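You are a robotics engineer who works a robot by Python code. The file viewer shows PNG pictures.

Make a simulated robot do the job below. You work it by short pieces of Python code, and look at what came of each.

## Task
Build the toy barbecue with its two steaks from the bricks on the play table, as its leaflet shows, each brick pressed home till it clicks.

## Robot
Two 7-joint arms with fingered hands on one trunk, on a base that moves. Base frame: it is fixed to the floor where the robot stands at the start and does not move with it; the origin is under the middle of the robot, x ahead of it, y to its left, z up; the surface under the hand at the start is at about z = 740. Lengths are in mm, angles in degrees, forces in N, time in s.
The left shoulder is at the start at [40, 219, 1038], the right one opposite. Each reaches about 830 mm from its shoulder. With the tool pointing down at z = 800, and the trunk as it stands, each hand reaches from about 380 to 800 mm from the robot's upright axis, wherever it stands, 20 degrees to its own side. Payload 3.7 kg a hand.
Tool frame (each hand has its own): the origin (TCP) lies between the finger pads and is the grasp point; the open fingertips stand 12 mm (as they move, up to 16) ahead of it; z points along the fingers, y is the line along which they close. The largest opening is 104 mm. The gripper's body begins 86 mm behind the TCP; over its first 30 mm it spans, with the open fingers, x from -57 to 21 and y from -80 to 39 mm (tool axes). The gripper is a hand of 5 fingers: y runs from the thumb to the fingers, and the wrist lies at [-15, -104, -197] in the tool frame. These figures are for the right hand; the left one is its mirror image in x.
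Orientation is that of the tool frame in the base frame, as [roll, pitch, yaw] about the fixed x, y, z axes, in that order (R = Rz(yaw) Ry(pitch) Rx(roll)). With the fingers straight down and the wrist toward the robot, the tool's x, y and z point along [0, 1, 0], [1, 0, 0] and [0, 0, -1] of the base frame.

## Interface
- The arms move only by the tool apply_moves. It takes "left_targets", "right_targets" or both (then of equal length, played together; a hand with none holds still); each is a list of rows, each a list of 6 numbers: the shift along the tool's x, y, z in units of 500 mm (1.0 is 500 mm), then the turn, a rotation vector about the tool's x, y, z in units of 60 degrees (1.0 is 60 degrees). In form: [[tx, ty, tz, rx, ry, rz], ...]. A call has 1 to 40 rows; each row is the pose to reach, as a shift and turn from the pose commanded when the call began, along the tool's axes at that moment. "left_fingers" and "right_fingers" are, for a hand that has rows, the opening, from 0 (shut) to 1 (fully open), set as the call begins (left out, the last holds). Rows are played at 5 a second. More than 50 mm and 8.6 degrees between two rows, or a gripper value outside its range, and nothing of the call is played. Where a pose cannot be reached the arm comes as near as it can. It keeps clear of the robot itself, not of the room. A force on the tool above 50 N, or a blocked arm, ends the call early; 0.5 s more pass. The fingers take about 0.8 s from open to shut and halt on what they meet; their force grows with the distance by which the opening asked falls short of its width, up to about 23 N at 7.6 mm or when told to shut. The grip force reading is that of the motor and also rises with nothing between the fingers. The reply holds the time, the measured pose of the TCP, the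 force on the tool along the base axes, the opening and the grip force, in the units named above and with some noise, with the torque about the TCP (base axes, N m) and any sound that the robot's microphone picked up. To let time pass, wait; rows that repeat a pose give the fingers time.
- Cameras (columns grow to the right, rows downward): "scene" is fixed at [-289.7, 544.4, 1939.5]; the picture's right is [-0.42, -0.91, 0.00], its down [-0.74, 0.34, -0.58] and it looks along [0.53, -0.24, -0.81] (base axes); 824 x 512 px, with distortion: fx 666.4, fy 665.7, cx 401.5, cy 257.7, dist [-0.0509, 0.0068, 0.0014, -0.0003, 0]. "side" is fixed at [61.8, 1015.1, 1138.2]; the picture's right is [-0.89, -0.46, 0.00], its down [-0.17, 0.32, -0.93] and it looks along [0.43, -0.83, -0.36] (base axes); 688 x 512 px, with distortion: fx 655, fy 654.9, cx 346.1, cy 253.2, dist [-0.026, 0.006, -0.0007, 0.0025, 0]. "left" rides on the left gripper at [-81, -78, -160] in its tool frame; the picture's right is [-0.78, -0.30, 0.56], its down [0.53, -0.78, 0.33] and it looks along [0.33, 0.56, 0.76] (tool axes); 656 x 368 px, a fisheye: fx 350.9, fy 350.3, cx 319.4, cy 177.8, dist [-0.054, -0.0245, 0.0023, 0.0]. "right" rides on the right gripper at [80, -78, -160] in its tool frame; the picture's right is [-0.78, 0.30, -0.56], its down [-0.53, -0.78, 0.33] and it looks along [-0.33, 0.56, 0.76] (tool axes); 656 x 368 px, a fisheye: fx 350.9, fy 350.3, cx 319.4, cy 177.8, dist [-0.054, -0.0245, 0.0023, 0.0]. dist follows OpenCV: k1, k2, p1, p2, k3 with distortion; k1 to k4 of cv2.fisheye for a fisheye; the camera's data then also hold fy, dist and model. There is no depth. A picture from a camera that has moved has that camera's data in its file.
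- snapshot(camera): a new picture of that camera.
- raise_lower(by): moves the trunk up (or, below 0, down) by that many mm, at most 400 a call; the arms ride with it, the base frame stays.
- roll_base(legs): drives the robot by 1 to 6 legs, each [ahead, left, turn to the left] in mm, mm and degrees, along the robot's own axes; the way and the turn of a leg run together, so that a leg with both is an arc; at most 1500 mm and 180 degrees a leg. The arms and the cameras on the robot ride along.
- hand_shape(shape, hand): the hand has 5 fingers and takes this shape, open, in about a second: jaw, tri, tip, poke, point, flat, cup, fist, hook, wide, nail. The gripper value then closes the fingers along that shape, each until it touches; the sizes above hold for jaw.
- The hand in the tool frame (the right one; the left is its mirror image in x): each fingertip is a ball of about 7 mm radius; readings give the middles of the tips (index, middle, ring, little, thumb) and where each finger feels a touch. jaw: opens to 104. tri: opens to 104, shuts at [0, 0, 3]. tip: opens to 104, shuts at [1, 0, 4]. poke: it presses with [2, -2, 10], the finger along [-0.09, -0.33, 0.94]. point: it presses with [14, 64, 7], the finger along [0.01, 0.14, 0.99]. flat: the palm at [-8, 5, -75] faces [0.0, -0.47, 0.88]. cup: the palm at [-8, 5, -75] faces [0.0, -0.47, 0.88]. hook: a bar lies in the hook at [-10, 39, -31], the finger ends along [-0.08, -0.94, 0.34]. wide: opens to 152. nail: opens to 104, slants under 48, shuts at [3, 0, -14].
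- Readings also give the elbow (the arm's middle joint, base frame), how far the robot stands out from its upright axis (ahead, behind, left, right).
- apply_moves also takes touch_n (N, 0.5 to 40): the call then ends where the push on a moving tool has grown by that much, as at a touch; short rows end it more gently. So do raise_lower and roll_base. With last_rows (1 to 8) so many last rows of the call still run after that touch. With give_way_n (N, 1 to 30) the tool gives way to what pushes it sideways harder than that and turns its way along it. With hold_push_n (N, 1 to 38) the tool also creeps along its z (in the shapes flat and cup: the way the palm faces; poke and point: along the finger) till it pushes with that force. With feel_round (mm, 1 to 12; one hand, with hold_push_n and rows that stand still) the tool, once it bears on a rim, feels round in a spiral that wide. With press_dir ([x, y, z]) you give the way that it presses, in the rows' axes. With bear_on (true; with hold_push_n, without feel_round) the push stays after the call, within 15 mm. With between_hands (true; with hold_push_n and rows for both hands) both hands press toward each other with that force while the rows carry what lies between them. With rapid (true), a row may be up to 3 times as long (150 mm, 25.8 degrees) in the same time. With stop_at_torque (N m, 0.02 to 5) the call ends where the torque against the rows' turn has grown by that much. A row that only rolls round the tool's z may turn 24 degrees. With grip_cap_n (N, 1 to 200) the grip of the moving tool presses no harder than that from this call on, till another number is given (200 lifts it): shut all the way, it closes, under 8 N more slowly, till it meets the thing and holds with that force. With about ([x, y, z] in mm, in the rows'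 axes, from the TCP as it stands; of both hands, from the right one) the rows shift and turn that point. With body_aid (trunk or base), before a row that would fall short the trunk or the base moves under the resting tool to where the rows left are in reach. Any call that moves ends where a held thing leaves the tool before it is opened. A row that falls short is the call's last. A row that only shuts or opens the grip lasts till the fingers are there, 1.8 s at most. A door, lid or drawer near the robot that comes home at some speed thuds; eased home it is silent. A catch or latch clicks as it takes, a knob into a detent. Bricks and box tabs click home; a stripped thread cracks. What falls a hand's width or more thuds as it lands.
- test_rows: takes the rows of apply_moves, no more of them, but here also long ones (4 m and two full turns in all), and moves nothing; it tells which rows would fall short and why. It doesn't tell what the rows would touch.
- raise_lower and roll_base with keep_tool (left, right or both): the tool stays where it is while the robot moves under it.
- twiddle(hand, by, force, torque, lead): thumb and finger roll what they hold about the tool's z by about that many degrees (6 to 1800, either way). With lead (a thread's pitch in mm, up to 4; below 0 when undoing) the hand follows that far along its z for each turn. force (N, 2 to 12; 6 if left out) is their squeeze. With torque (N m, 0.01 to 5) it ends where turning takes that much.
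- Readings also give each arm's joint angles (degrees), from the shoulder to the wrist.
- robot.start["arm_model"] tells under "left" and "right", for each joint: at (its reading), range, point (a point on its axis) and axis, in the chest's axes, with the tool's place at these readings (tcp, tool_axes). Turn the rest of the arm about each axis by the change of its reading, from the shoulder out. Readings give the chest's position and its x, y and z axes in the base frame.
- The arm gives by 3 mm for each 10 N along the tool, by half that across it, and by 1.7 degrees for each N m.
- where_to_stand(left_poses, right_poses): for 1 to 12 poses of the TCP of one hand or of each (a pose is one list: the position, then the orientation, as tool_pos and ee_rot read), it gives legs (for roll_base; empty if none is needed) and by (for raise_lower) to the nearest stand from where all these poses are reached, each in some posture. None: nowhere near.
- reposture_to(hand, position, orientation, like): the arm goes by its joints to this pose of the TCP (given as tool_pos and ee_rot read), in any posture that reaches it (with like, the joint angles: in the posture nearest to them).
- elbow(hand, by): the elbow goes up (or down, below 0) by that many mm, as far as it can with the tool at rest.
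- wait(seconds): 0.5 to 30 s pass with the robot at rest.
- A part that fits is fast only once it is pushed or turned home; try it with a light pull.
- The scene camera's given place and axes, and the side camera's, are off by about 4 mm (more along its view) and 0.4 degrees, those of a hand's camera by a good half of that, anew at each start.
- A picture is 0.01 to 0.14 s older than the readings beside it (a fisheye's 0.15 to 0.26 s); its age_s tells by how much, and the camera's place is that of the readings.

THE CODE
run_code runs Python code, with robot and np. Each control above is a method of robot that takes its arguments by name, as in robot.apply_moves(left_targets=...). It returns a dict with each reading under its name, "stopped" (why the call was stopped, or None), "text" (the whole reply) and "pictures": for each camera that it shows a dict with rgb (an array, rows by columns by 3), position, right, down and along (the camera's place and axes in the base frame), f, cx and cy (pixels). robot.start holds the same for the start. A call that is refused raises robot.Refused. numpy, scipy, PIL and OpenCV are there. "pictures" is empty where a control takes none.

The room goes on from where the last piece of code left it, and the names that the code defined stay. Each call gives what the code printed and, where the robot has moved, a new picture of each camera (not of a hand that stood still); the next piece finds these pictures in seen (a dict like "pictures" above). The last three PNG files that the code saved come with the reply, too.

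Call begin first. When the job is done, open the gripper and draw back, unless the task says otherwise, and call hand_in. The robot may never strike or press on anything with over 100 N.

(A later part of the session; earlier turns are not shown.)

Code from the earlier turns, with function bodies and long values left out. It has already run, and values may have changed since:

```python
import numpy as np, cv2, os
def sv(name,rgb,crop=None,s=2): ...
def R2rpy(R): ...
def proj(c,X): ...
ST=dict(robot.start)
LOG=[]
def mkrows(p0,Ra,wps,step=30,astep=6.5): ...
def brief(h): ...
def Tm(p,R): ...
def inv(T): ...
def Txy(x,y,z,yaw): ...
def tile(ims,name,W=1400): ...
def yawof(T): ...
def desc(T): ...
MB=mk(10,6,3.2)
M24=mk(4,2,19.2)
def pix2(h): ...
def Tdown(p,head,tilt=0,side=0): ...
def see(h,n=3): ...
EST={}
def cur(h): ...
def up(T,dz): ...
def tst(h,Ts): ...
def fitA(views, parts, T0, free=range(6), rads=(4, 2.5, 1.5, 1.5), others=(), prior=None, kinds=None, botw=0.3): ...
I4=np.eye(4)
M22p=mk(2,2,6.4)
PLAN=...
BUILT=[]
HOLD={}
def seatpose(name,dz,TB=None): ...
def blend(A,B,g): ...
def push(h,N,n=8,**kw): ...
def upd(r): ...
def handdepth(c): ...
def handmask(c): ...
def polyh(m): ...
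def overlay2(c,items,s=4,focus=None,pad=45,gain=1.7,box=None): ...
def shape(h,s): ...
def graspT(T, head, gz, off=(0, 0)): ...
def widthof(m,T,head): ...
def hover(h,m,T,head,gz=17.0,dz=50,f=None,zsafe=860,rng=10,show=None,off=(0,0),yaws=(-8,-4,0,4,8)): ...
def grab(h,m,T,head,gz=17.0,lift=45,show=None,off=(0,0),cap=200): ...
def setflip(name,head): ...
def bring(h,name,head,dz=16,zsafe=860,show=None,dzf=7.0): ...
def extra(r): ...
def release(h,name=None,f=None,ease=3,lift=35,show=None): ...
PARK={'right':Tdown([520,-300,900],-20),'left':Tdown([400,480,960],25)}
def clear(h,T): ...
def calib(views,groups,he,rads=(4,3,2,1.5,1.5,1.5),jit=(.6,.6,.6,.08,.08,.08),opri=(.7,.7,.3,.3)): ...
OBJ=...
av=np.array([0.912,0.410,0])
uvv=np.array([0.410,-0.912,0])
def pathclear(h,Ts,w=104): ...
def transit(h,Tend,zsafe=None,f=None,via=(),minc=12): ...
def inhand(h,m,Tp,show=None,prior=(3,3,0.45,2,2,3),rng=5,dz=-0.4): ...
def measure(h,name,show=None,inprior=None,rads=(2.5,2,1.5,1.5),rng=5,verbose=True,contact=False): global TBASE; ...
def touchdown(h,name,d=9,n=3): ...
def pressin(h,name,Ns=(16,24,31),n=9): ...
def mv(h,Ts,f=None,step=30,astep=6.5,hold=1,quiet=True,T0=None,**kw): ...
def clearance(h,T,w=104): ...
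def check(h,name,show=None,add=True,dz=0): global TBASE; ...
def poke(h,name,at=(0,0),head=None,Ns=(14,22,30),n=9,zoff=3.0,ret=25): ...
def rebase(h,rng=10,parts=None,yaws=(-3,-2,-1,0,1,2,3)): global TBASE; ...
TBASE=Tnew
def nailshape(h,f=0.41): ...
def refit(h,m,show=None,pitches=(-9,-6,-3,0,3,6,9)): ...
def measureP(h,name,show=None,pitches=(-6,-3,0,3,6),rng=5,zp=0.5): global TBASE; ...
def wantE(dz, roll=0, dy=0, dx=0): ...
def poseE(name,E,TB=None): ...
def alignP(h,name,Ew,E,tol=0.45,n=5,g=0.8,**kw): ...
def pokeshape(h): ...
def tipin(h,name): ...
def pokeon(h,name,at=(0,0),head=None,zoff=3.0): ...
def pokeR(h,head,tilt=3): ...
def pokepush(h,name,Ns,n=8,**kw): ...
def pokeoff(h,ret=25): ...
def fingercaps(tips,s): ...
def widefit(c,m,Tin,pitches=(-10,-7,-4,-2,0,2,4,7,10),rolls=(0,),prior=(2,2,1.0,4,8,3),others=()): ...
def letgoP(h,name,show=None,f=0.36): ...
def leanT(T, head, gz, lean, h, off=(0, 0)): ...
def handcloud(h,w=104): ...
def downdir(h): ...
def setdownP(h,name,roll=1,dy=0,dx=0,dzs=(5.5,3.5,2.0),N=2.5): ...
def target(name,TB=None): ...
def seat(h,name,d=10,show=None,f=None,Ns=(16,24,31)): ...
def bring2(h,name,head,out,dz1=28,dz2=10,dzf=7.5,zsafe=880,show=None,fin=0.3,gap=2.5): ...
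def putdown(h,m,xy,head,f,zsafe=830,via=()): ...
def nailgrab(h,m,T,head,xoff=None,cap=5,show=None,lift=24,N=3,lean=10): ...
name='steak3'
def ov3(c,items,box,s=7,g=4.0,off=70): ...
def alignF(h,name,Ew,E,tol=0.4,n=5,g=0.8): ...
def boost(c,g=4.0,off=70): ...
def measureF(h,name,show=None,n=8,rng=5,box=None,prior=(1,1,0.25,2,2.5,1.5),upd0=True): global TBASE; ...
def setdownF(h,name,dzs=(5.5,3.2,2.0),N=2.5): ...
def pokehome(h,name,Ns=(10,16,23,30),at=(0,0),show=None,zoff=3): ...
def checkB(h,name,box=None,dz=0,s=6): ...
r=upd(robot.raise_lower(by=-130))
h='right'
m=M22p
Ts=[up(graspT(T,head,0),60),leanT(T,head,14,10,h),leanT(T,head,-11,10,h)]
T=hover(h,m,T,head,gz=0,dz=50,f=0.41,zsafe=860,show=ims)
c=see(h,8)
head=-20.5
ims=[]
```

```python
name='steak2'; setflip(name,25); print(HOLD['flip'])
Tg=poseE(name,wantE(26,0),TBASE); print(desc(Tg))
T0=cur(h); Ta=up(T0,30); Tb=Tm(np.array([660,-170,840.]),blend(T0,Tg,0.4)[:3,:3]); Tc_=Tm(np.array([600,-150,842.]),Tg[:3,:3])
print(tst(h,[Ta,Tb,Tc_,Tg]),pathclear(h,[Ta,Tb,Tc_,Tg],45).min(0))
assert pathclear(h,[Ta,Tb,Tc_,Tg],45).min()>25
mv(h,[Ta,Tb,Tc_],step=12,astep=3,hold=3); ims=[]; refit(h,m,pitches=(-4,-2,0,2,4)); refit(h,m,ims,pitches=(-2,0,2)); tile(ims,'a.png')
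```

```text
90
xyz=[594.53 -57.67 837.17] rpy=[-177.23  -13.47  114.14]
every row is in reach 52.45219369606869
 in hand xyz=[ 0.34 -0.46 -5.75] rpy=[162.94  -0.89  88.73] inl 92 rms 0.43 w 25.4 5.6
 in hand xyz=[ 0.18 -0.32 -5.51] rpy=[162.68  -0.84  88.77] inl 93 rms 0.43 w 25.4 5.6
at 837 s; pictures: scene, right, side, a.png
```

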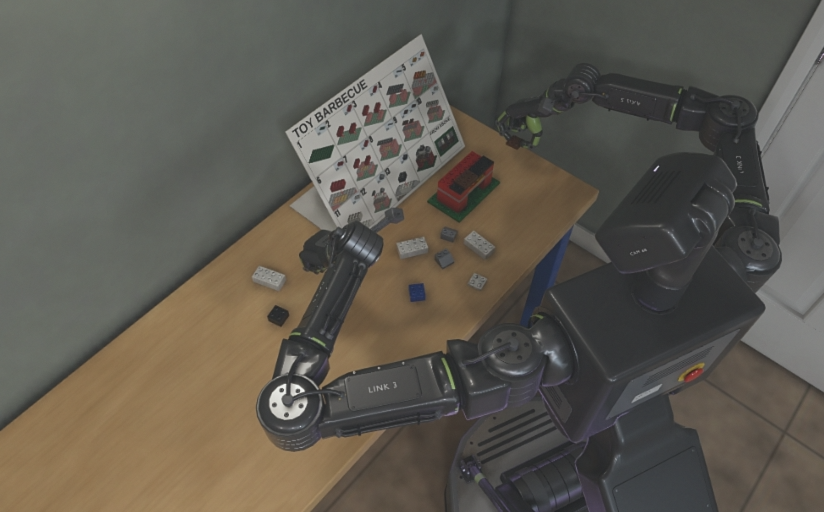

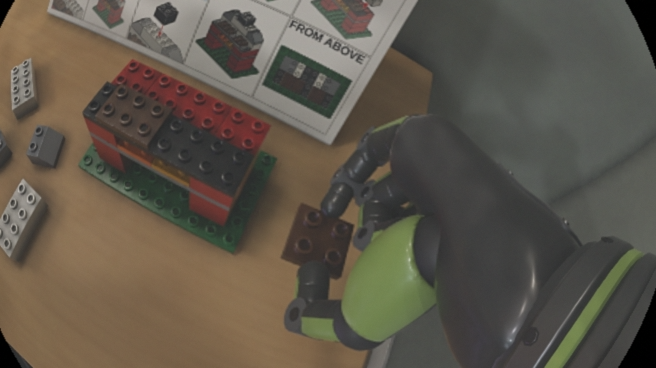

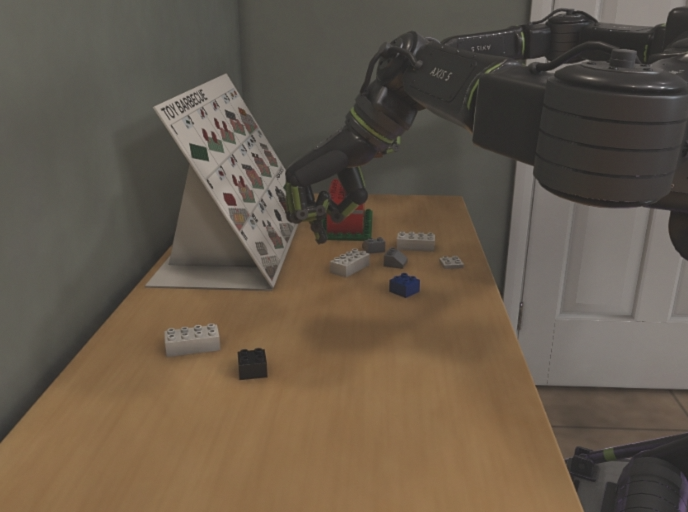

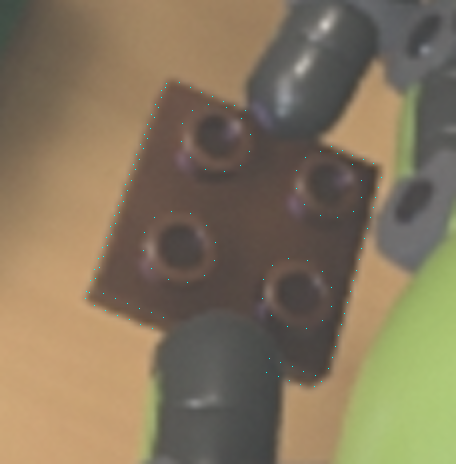

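```python
Tg=poseE(name,wantE(24,0),TBASE); print(tst(h,Tg))
mv(h,Tg,step=12,astep=2,hold=3)
E=measureF(h,name,rng=8)
E=alignF(h,name,wantE(8.5,0),E)
ims=[]; E=measureF(h,name,ims,box=(245,165,385,300)); tile(ims,'a.png')
```

```text
every row is in reach
 part vs seat [-3.29  0.83 23.88] [ 0.69 -0.36  0.22] | in [ 0.32 -0.9  -5.43] [162.32  -0.59  88.24] inl 101 rms 0.45 | base [596.19 -26.18 740.05] -65.16 inl 750 rms 0.41
 part vs seat [-0.49 -1.33  7.64] [ 1.53 -2.65 -0.22] | in [ 0.48 -1.76 -5.25] [159.61   0.75  88.3 ] inl 102 rms 0.48 | base [594.99 -24.89 740.33] -65.28 inl 839 rms 0.40
 part vs seat [ 0.17 -0.54  8.59] [-0.13 -1.61 -0.42] | in [ 0.36 -1.8  -5.19] [158.36   0.75  88.51] inl 111 rms 0.42 | base [594.8  -24.98 740.99] -65.19 inl 767 rms 0.42
 part vs seat [-0.25 -0.22  8.82] [ 0.62 -0.93  0.12] | in [ 0.3  -1.73 -5.14] [158.02   1.07  88.37] inl 114 rms 0.40 | base [596.99 -26.17 740.4 ] -65.24 inl 779 rms 0.42
 part vs seat [-0.23 -0.14  8.77] [ 0.95 -0.99  0.05] | in [ 0.26 -1.65 -5.09] [157.96   1.39  88.31] inl 114 rms 0.39 | base [597.   -26.17 740.39] -65.24 inl 775 rms 0.42
at 843 s; pictures: scene, right, side, a.png
```

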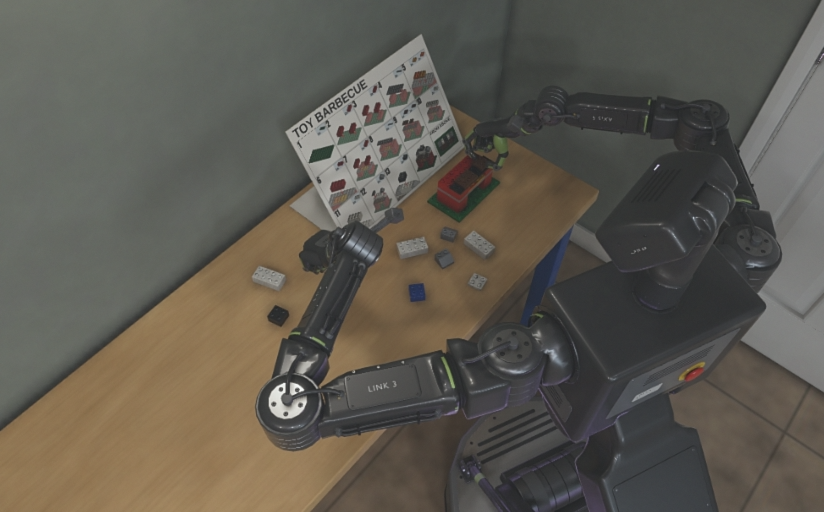

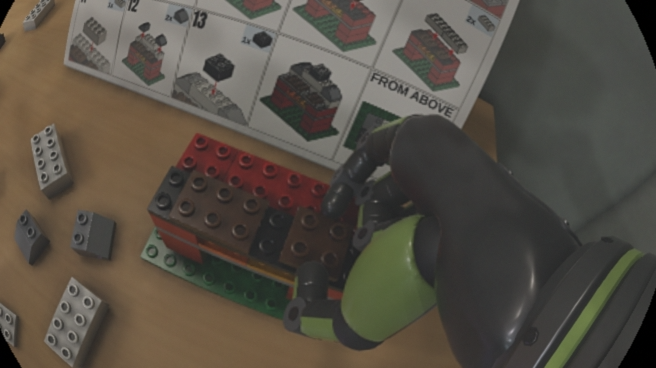

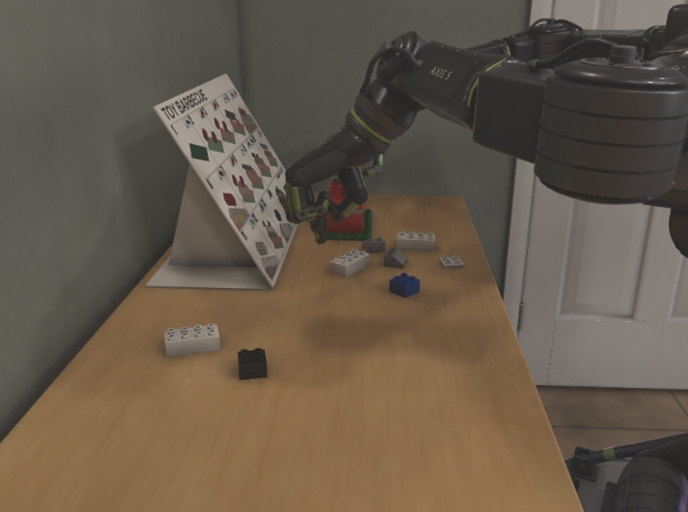

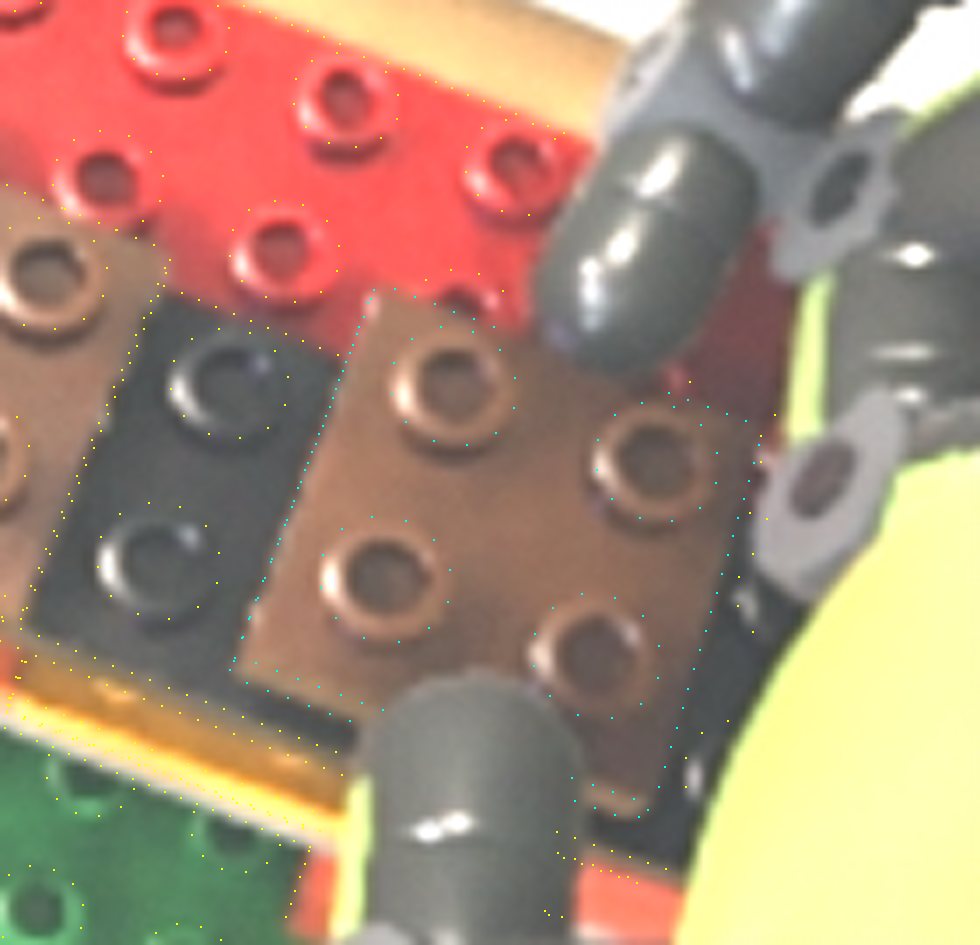

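```python
setdownF(h,name)
ims=[]; E=measureF(h,name,ims,box=(245,165,385,300),prior=(1.5,1.5,0.5,3,4,2)); tile(ims,'a.png')
```

```text
part vs seat [0.17 0.51 6.24] [-0.4  -0.27 -1.04] | in [-0.01 -1.67 -5.12] [157.85   1.58  89.48] inl 102 rms 0.41 | base [595.54 -25.36 739.87] -65.29 inl 755 rms 0.42
   5.5 [0.04, -0.19, 0.08] [[-1.9, 14.0, -7.9], None, None, None, [-0.3, -17.3, -7.4]]
right t=844.9 pos=[596.3, -59.0, 817.1] rot=[-177.7, -21.7, 112.9] F=[0.5, 0.6, 1.2] T=[0.02, -0.01, 0.01] w=25.3 gf=4.9 | err 2.1 0.1 stopped in row 2 (right hand): the force on the tool changed by as much as was asked; []
 part vs seat [0.73 0.08 5.41] [-0.33 -0.01 -1.32] | in [-0.01 -1.67 -5.05] [158.16   1.71  89.73] inl 103 rms 0.40 | base [596.11 -24.78 739.91] -65.31 inl 763 rms 0.43
   3.2 None [[-1.3, 14.2, -8.5], None, None, None, [-1.5, -17.8, -7.4]]
right t=846.1 pos=[596.2, -58.9, 816.9] rot=[-177.9, -21.8, 113.0] F=[1.2, 0.2, 2.5] T=[0.0, -0.01, -0.02] w=25.5 gf=5.0 [0.33, -0.19, 2.23] | stop: None []
[[-1.6, 14.3, -8.1], None, None, None, [-1.1, -16.6, -6.4]]
 part vs seat [0.79 0.17 5.  ] [-0.26  0.21 -1.48] | in [-0.1  -1.51 -4.84] [158.36   1.77  89.83] inl 104 rms 0.38 | base [596.06 -24.61 739.93] -65.26 inl 766 rms 0.43
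at 846 s; pictures: scene, right, side, a.png
```

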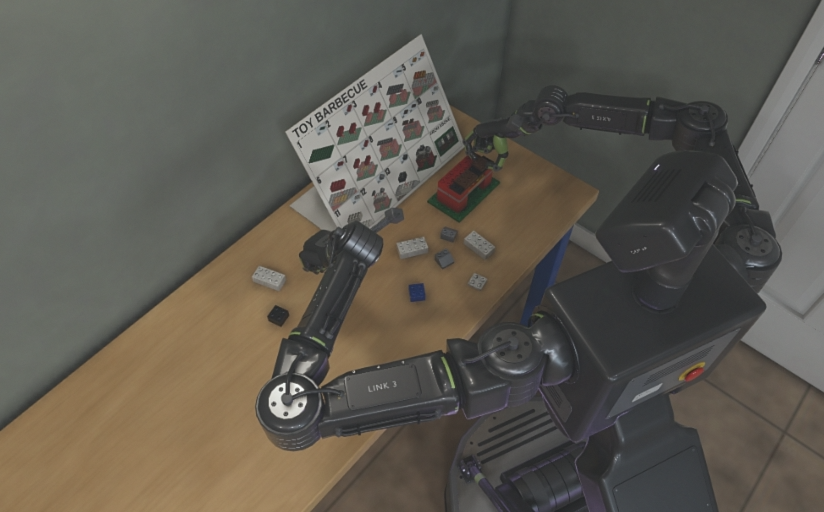

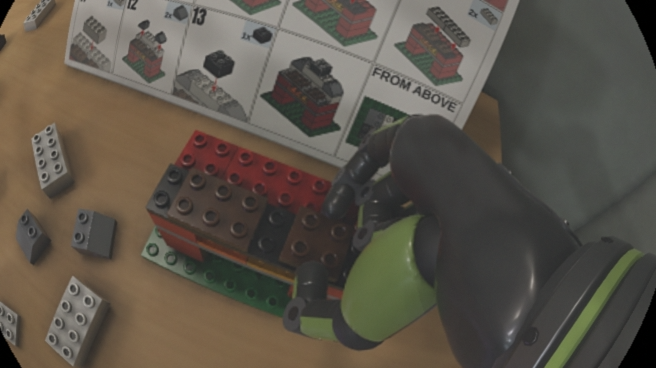

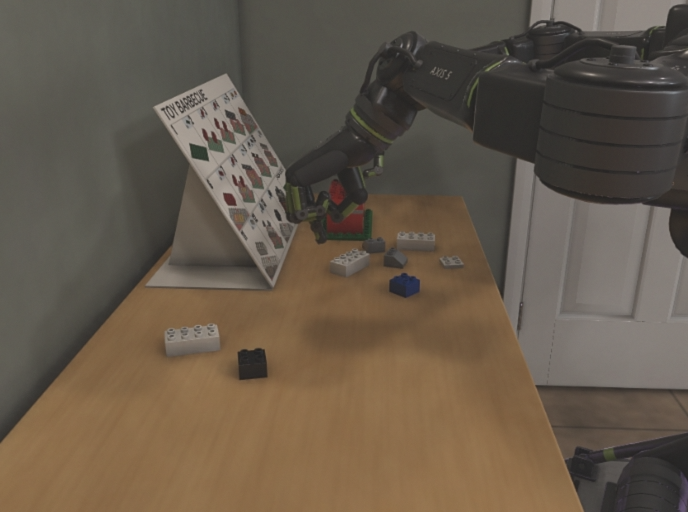

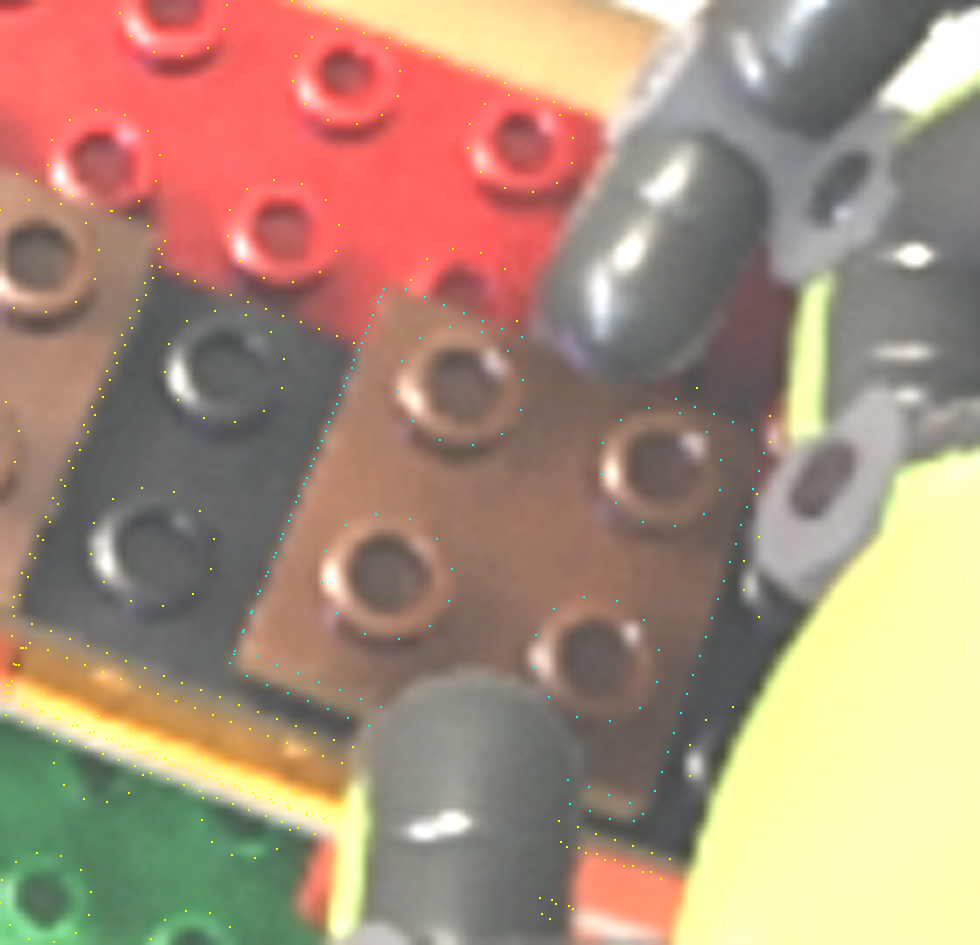

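```python
def nudgeF(h,name,n=3):
    for k in range(n):
        E=measureF(h,name); Tt=poseE(name,Txy(0,0,E[2,3]+0.1,0)@Tm([0,0,0],np.eye(3)))
        T0=cur(h); Th=HOLD['Th']; TB=HOLD['TB']; a=R2rpy(E[:3,:3])[2]
        if np.hypot(*E[:2,3])<0.5 and abs(a)<0.9: break
        d=-(TB@PLAN[name][1])[:3,:3]@np.r_[E[:2,3],0]; C=Tm(Th[:3,3],np.eye(3))
        Tt=Tm(d+[0,0,0.5],np.eye(3))@C@Txy(0,0,0,-a)@inv(C)@T0
        mv(h,Tt,step=1,astep=1,hold=3)
    r=mv(h,up(cur(h),-3.5),step=1,hold=2,touch_n=1.5); E=measureF(h,name)
    r=push(h,2.5,5,press_dir=downdir(h))
nudgeF(h,name)
ims=[]; E=measureF(h,name,ims,box=(245,165,385,300),prior=(1.5,1.5,0.5,3,4,2)); tile(ims,'a.png')
```

```text
part vs seat [0.81 0.18 4.94] [-0.26  0.09 -1.54] | in [-0.14 -1.49 -4.79] [158.24   1.79  89.9 ] inl 104 rms 0.39 | base [596.07 -24.61 739.93] -65.26 inl 765 rms 0.43
 part vs seat [ 0.13 -0.67  4.4 ] [-0.64 -0.15  0.09] | in [-0.25 -1.45 -4.78] [158.02   1.41  89.55] inl 103 rms 0.39 | base [596.54 -24.79 740.9 ] -65.10 inl 767 rms 0.42
 part vs seat [ 0.18 -0.49  4.18] [-0.55 -0.24  0.13] | in [-0.28 -1.46 -4.73] [157.89   1.5   89.42] inl 102 rms 0.42 | base [596.38 -24.98 739.73] -65.10 inl 765 rms 0.42
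right t=850.3 pos=[595.2, -58.3, 816.7] rot=[-177.6, -21.7, 114.1] F=[-0.8, -1.0, 1.3] T=[0.01, -0.01, -0.04] w=24.7 gf=5.6 | err 3.5 0.1 stopped in row 4 (right hand): the force on the tool changed by as much as was asked; []
 part vs seat [ 0.24 -0.52  4.25] [-1.41 -0.62  0.17] | in [-0.3  -1.17 -4.67] [157.51   0.59  89.49] inl 110 rms 0.39 | base [596.81 -24.43 739.75] -64.90 inl 767 rms 0.41
right t=851.4 pos=[595.1, -58.3, 816.6] rot=[-177.7, -21.8, 114.1] F=[0.3, -0.6, 3.6] T=[0.01, 0.0, -0.01] w=24.7 gf=4.5 [0.31, -0.52, 1.78] | stop: None []
 part vs seat [ 0.21 -0.39  4.01] [-1.55 -0.19  0.29] | in [-0.37 -0.94 -4.53] [157.9    0.35  89.39] inl 105 rms 0.37 | base [596.81 -24.34 739.76] -64.89 inl 765 rms 0.41
at 851 s; pictures: scene, side, a.png
```

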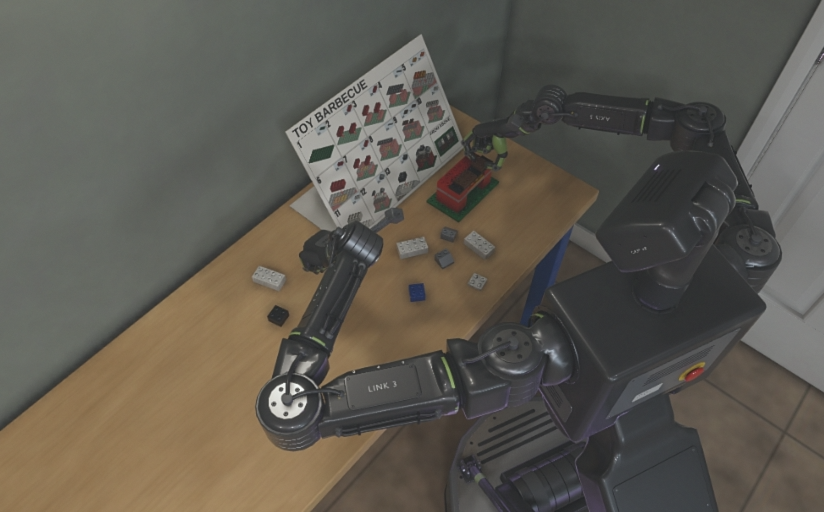

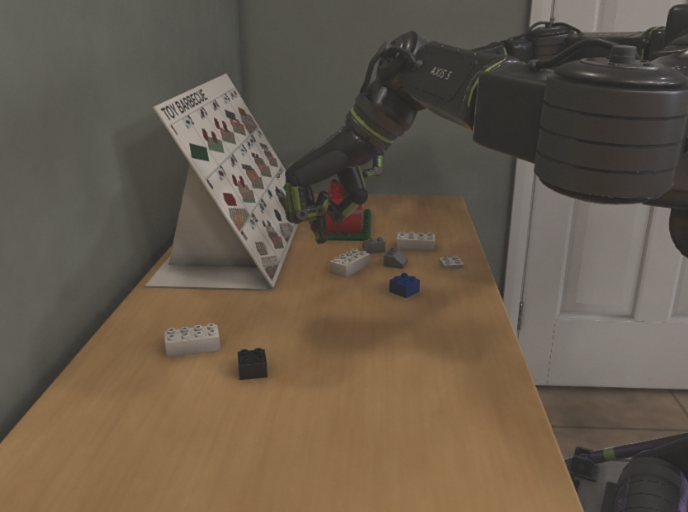

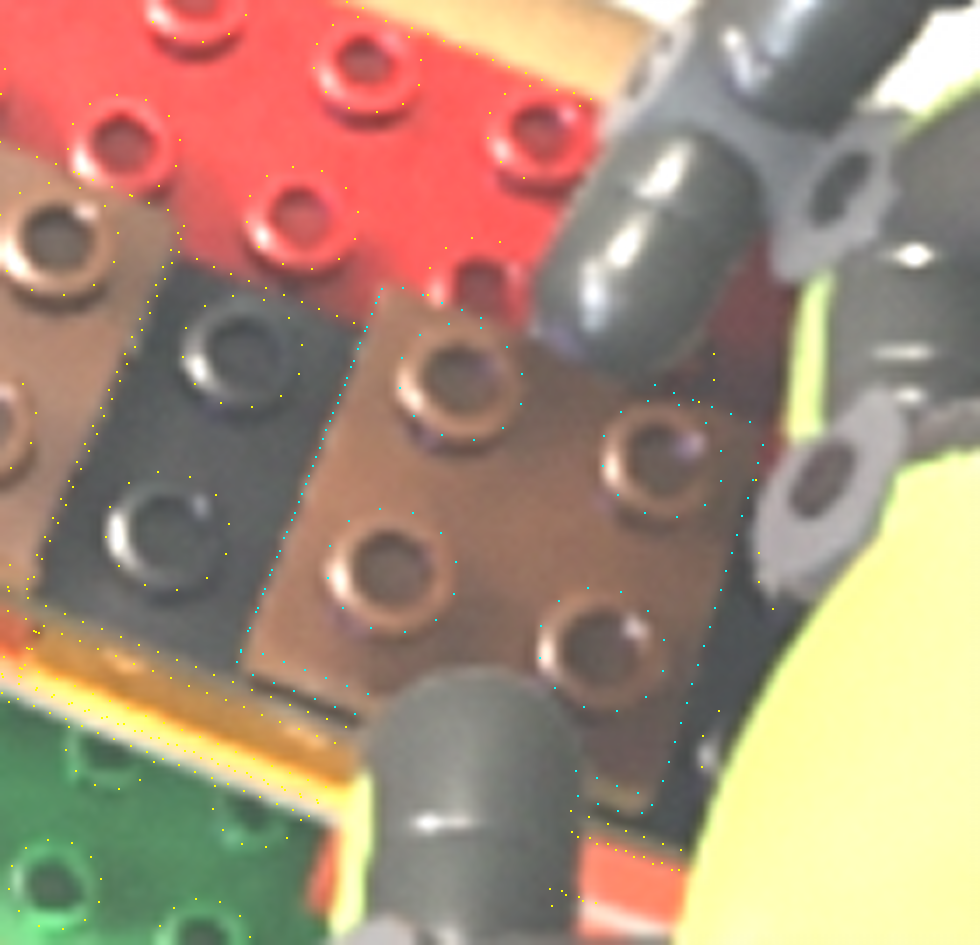

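```python
def pokeoff(h,ret=25,back=0.2):
    Fz=max(0,ST[h+'_ft_force'][2]); T0=pix2(h); p=T0[:3,3]; R=T0[:3,:3]; b=-av*back*Fz
    rows=mkrows(p,R,[(p+b+[0,0,Fz*0.45+2],R),(p+b+[0,0,ret+Fz*0.6],R)],12)
    r=upd(robot.apply_moves(**{h+'_targets':rows+[rows[-1]]*2})); LOG.append(r); EST[h]=pix2(h)
E=letgoP(h,name); im=checkB(h,name,dz=3)
if np.hypot(*E[:2,3])<1.0 and abs(R2rpy(E[:3,:3])[2])<2:
    ok=pokehome(h,name,Ns=(10,16,23,30)); im=checkB(h,name)
tile([im],'a.png')
```

```text
CHECK steak2 [0.33 0.25 2.78] [-0.15 -0.47 -0.01] inl 92 rms 0.35 | base [596.51 -23.46 740.27] -64.83 inl 1070 rms 0.41
 checkB steak2 xyz=[0.23 0.47 2.74] rpy=[-0.5  -0.42 -0.03] 128 0.36
 base [597.85 -23.36 740.98] -64.85 inl 1093 rms 0.37 A=535.7
right t=862.0 pos=[596.8, -61.5, 836.6] rot=[177.0, 0.1, 115.2] F=[-0.6, -0.6, 2.4] T=[-0.04, 0.02, -0.06] w=0.0 gf=0.1 | err 7.0 0.1 stopped in row 8 (right hand): the force on the tool changed by as much as was asked; []
  tip [ 0.28 -0.59  9.72] [[1.0, 2.8, 8.2], None, None, None, None]
right t=864.1 pos=[598.1, -61.9, 835.6] rot=[176.5, 0.0, 115.2] F=[1.0, -1.1, 10.6] T=[0.04, -0.03, -0.03] w=0.0 gf=0.1 [0.0, -0.68, 7.65] | stop: None []
  tip [1.19 0.44 8.73] [1.8, 0.4, 3.3]
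  >> heard: click
right t=866.0 pos=[598.6, -62.6, 833.7] rot=[176.3, 0.0, 115.1] F=[0.1, -2.3, 16.4] T=[0.03, -0.07, -0.05] w=0.0 gf=0.1 [-0.37, -1.97, 14.1] | stop: None []
  tip [ 2.34 -0.58  6.76] [1.5, -0.8, 3.3]
CLICK
 CHECK steak2 [ 0.34  0.18 -0.56] [ 0.55 -1.56  0.02] inl 92 rms 0.34 | base [600.13 -23.99 740.42] -63.73 inl 1090 rms 0.41
 checkB steak2 xyz=[ 0.29  0.52 -0.76] rpy=[ 0.49 -1.51  0.06] 139 0.35
at 868 s; pictures: scene, right, side, a.png
```

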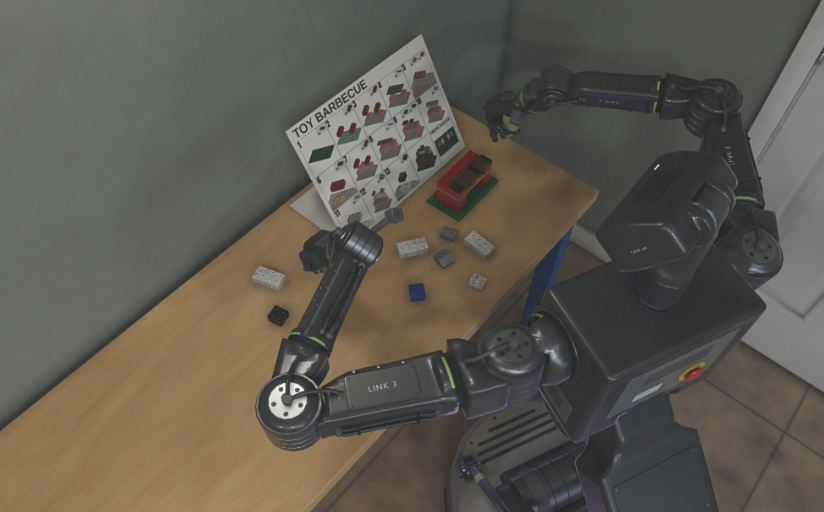

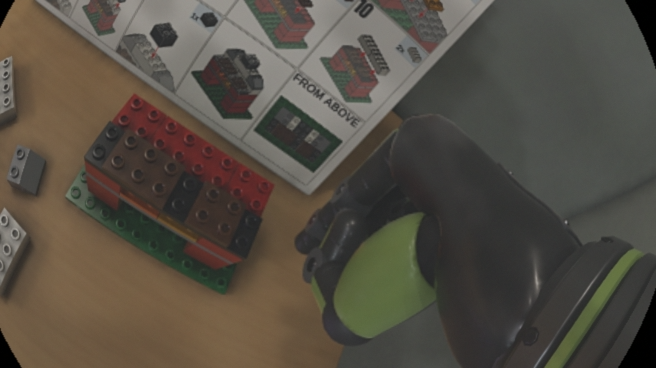

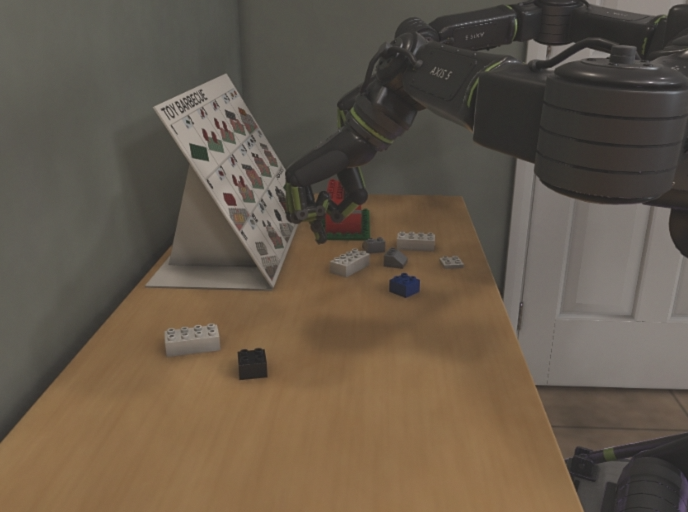

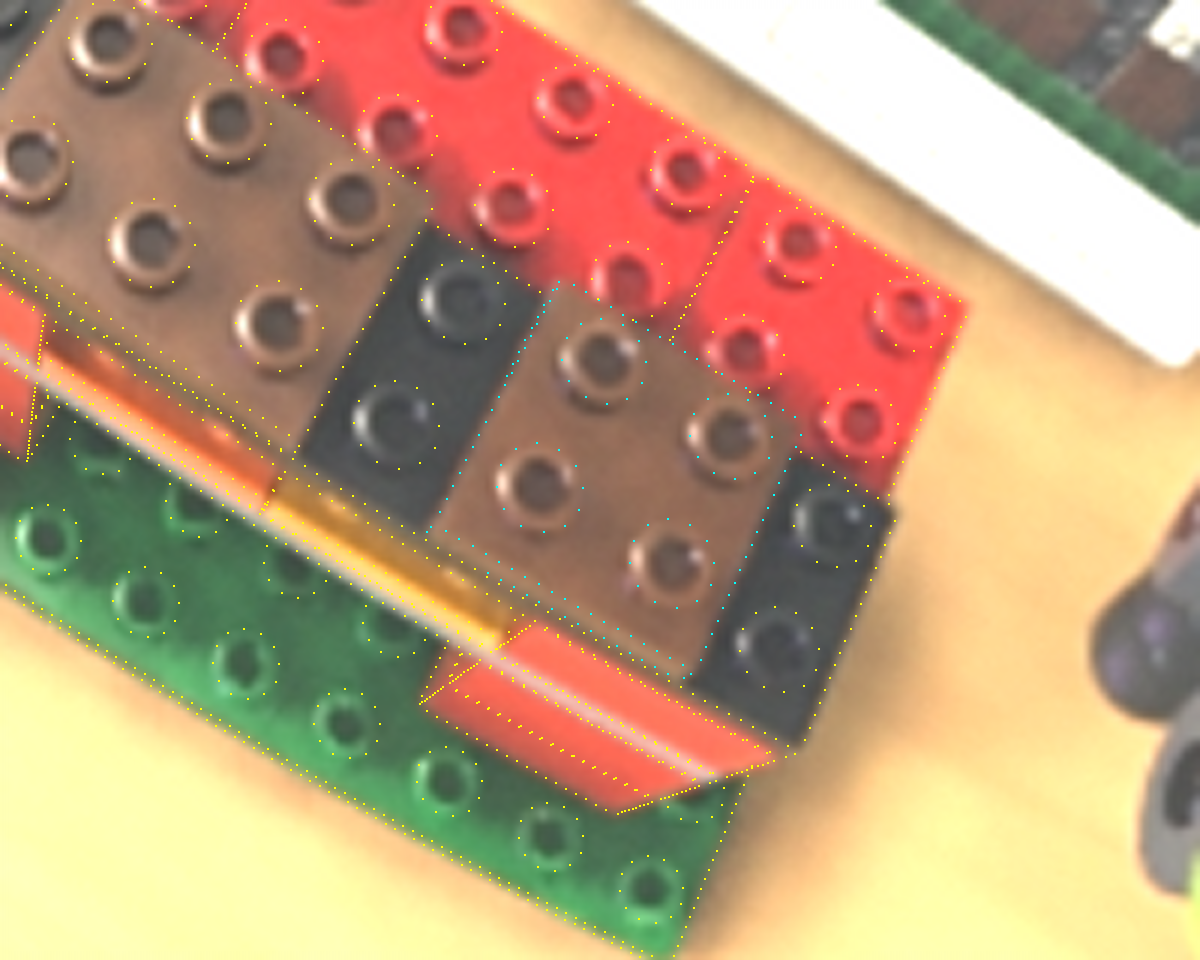

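```python
transit('right',PARK['right'],890); shape('right','tri')
h='left'; m=M24; T=OBJ['W3'][1] if isinstance(OBJ['W3'],tuple) else OBJ['W3']; print(desc(T))
shape(h,'tri')
head=43; ims=[]
print([np.round(clearance(h,X,90),0) for X in (graspT(T,head,18),up(graspT(T,head,18),60))])
T=hover(h,m,T,head,gz=18,zsafe=850,show=ims); tile(ims,'a.png')
```

```text
xyz=[548.  473.  740.4] rpy=[ 0.  0. 42.]
[array([75., 87.]), array([98., 87.])]
 found xyz=[550.51 472.94 740.4 ] rpy=[ 0.    0.   43.22] inl 229 rms 0.35
at 877 s; pictures: scene, right, left, side, a.png
```

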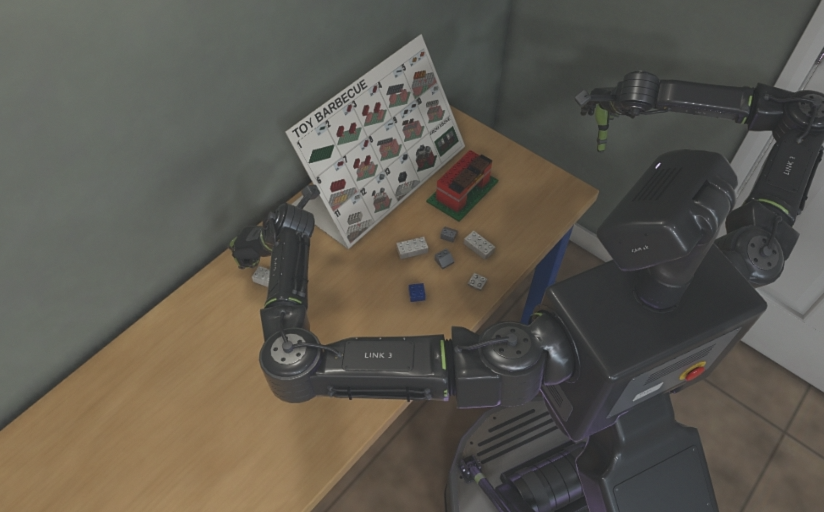

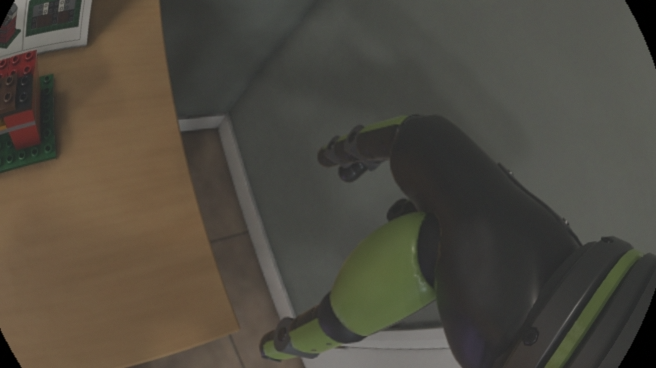

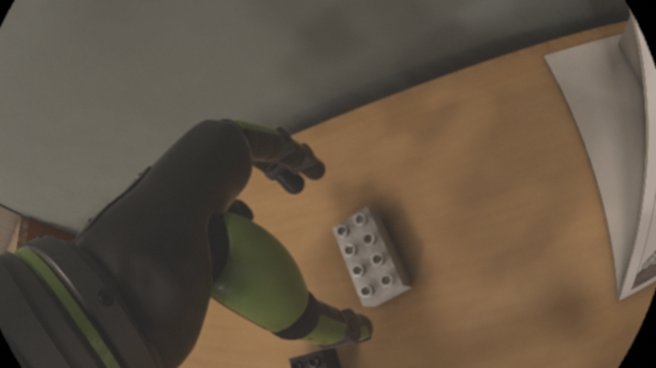

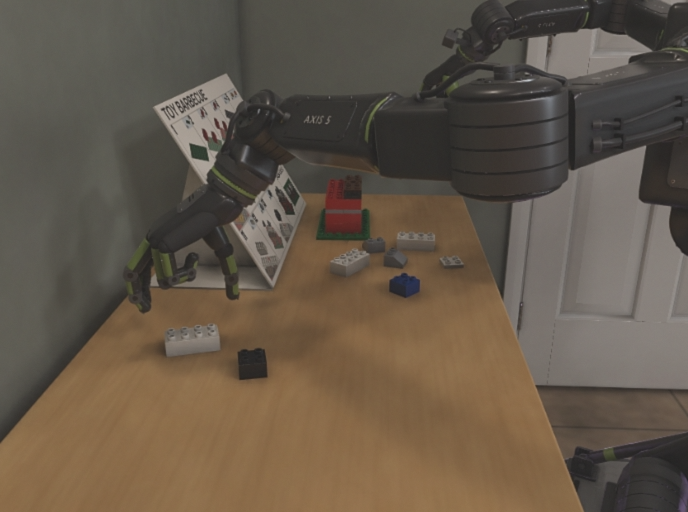

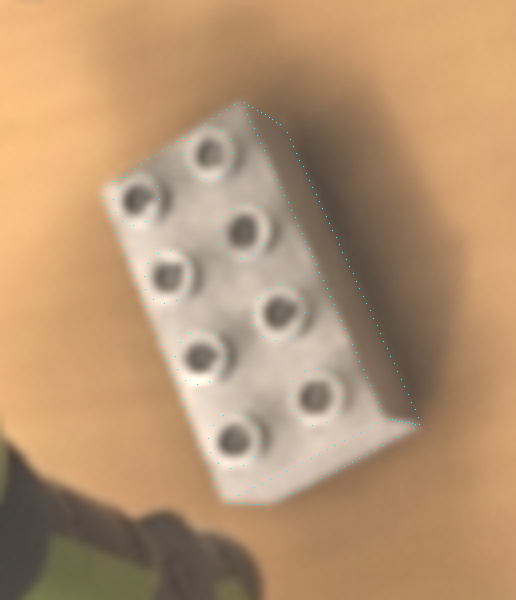

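```python
ims=[]; grab(h,m,T,43.2,gz=18.5,show=ims); tile(ims,'a.png')
name='wL'; HOLD['bias']=(0,0); HOLD['TB']=None; setflip(name,-64); Tt=seatpose(name,30,TBASE); print(desc(Tt))
via=[Tdown([450,400,870],20),Tdown([480,200,880],-30)]
Ts=[up(cur(h),60)]+via+[up(Tt,880-Tt[2,3]),Tt]; print(tst(h,Ts),pathclear(h,Ts,80).min(0))
```

```text
found xyz=[549.45 472.85 740.4 ] rpy=[ 0.    0.   43.15] inl 205 rms 0.37
 before grip xyz=[ 0.16 -0.02 18.62] rpy=[179.73  -0.16  90.28]
  left t=887.2 pos=[550.3, 471.9, 758.9] rot=[180.0, -0.3, 133.4] F=[-0.6, -1.1, 0.1] T=[0.06, 0.03, -0.02] w=54.2 gf=23.2 [[-9.2, 33.0, 3.9], [8.7, 33.0, 4.5], None, None, [-0.2, -29.9, 3.2]]
 in hand xyz=[-0.15  0.97 18.44] rpy=[179.76   0.02  90.1 ] inl 160 rms 0.36 w 54.0 22.9
xyz=[599.96  12.68 859.24] rpy=[-179.98   -0.24   26.37]
every row is in reach 89.15205966942028
at 892 s; pictures: scene, left, side, a.png
```

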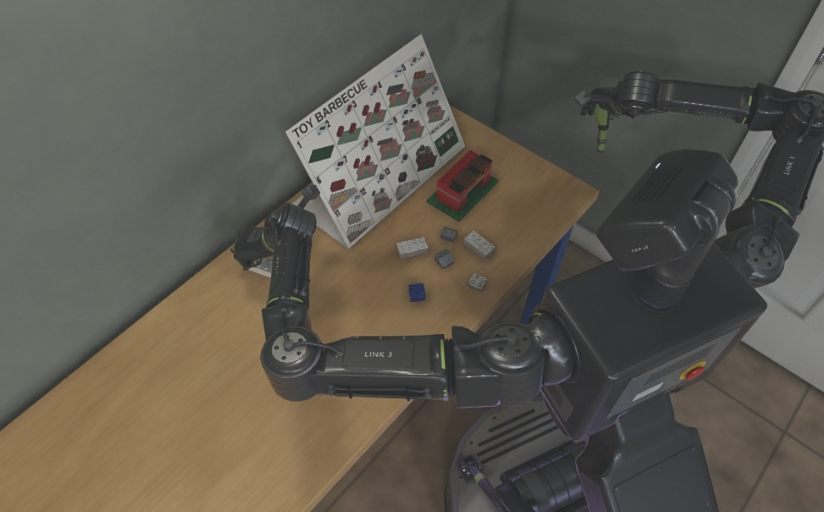

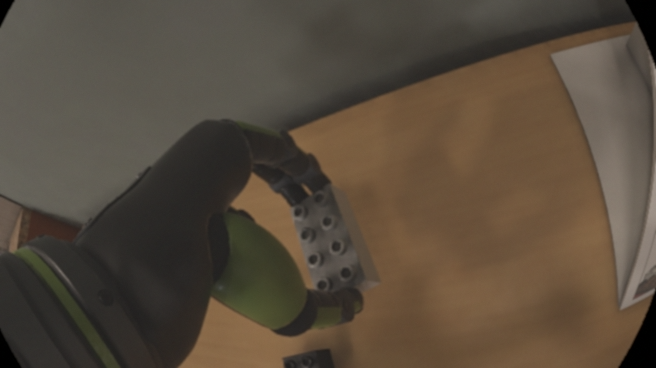

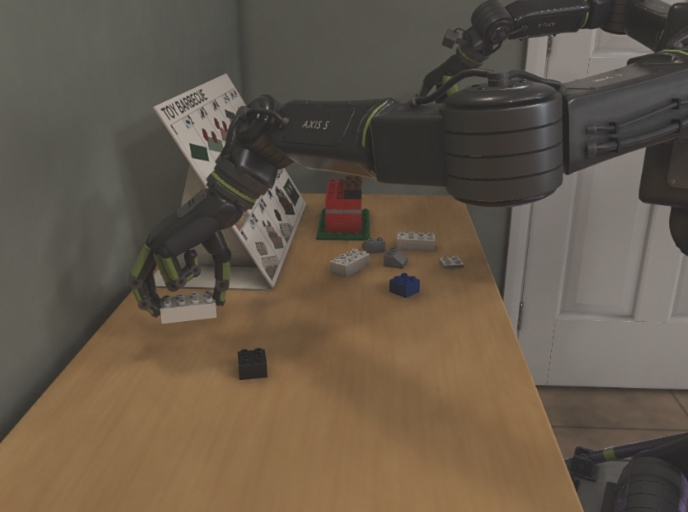

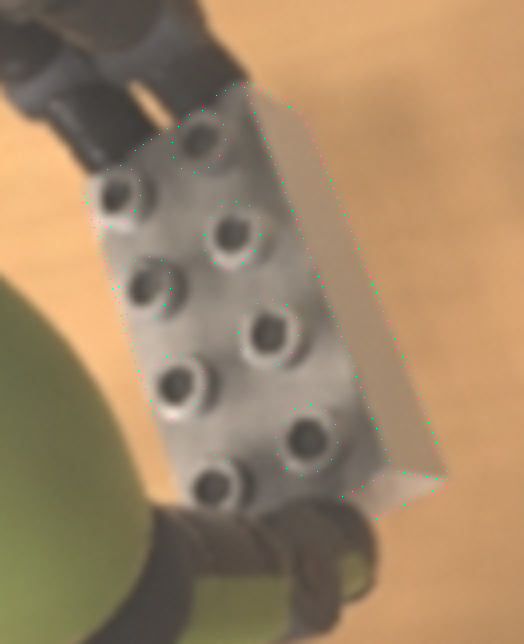

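```python
mv(h,[up(cur(h),60)]+via,step=30,astep=6,hold=1); print(ST['left_elbow'] if 'left_elbow' in ST else '')
ims=[]; E=bring2(h,name,-64,out=(0,1),dz1=28,dz2=12,zsafe=875,show=ims); tile(ims,'a.png')
```

```text
[206.6, 489.4, 1049.3]
 part vs seat [ 0.52 -1.63 28.37] [ 0.14 -0.03 -0.06] | in [-0.41  1.01 18.52] inl 155 rms 0.38 | base [600.5  -24.85 740.16] -63.60 inl 619 rms 0.50
 part vs seat [-0.46  0.78 25.66] [ 0.3  -0.   -0.44] | in [ 0.15  0.99 18.48] inl 152 rms 0.35 | base [602.23 -23.57 739.98] -63.60 inl 636 rms 0.49
 part vs seat [ 0.21  0.16 11.72] [0.3  0.04 0.36] | in [-0.04  0.98 18.47] inl 174 rms 0.32 | base [600.38 -24.47 740.2 ] -63.74 inl 679 rms 0.48
 part vs seat [0.7  0.43 7.56] [-0.11 -0.08 -0.13] | in [ 0.01  1.01 18.52] inl 178 rms 0.34 | base [600.64 -24.62 739.43] -63.61 inl 684 rms 0.47
 part vs seat [ 0.32 -0.23  7.61] [-0.35  0.13 -0.54] | in [-0.17  1.07 18.47] inl 154 rms 0.37 | base [600.59 -23.58 739.79] -63.63 inl 665 rms 0.46
at 920 s; pictures: scene, left, side, a.png
```

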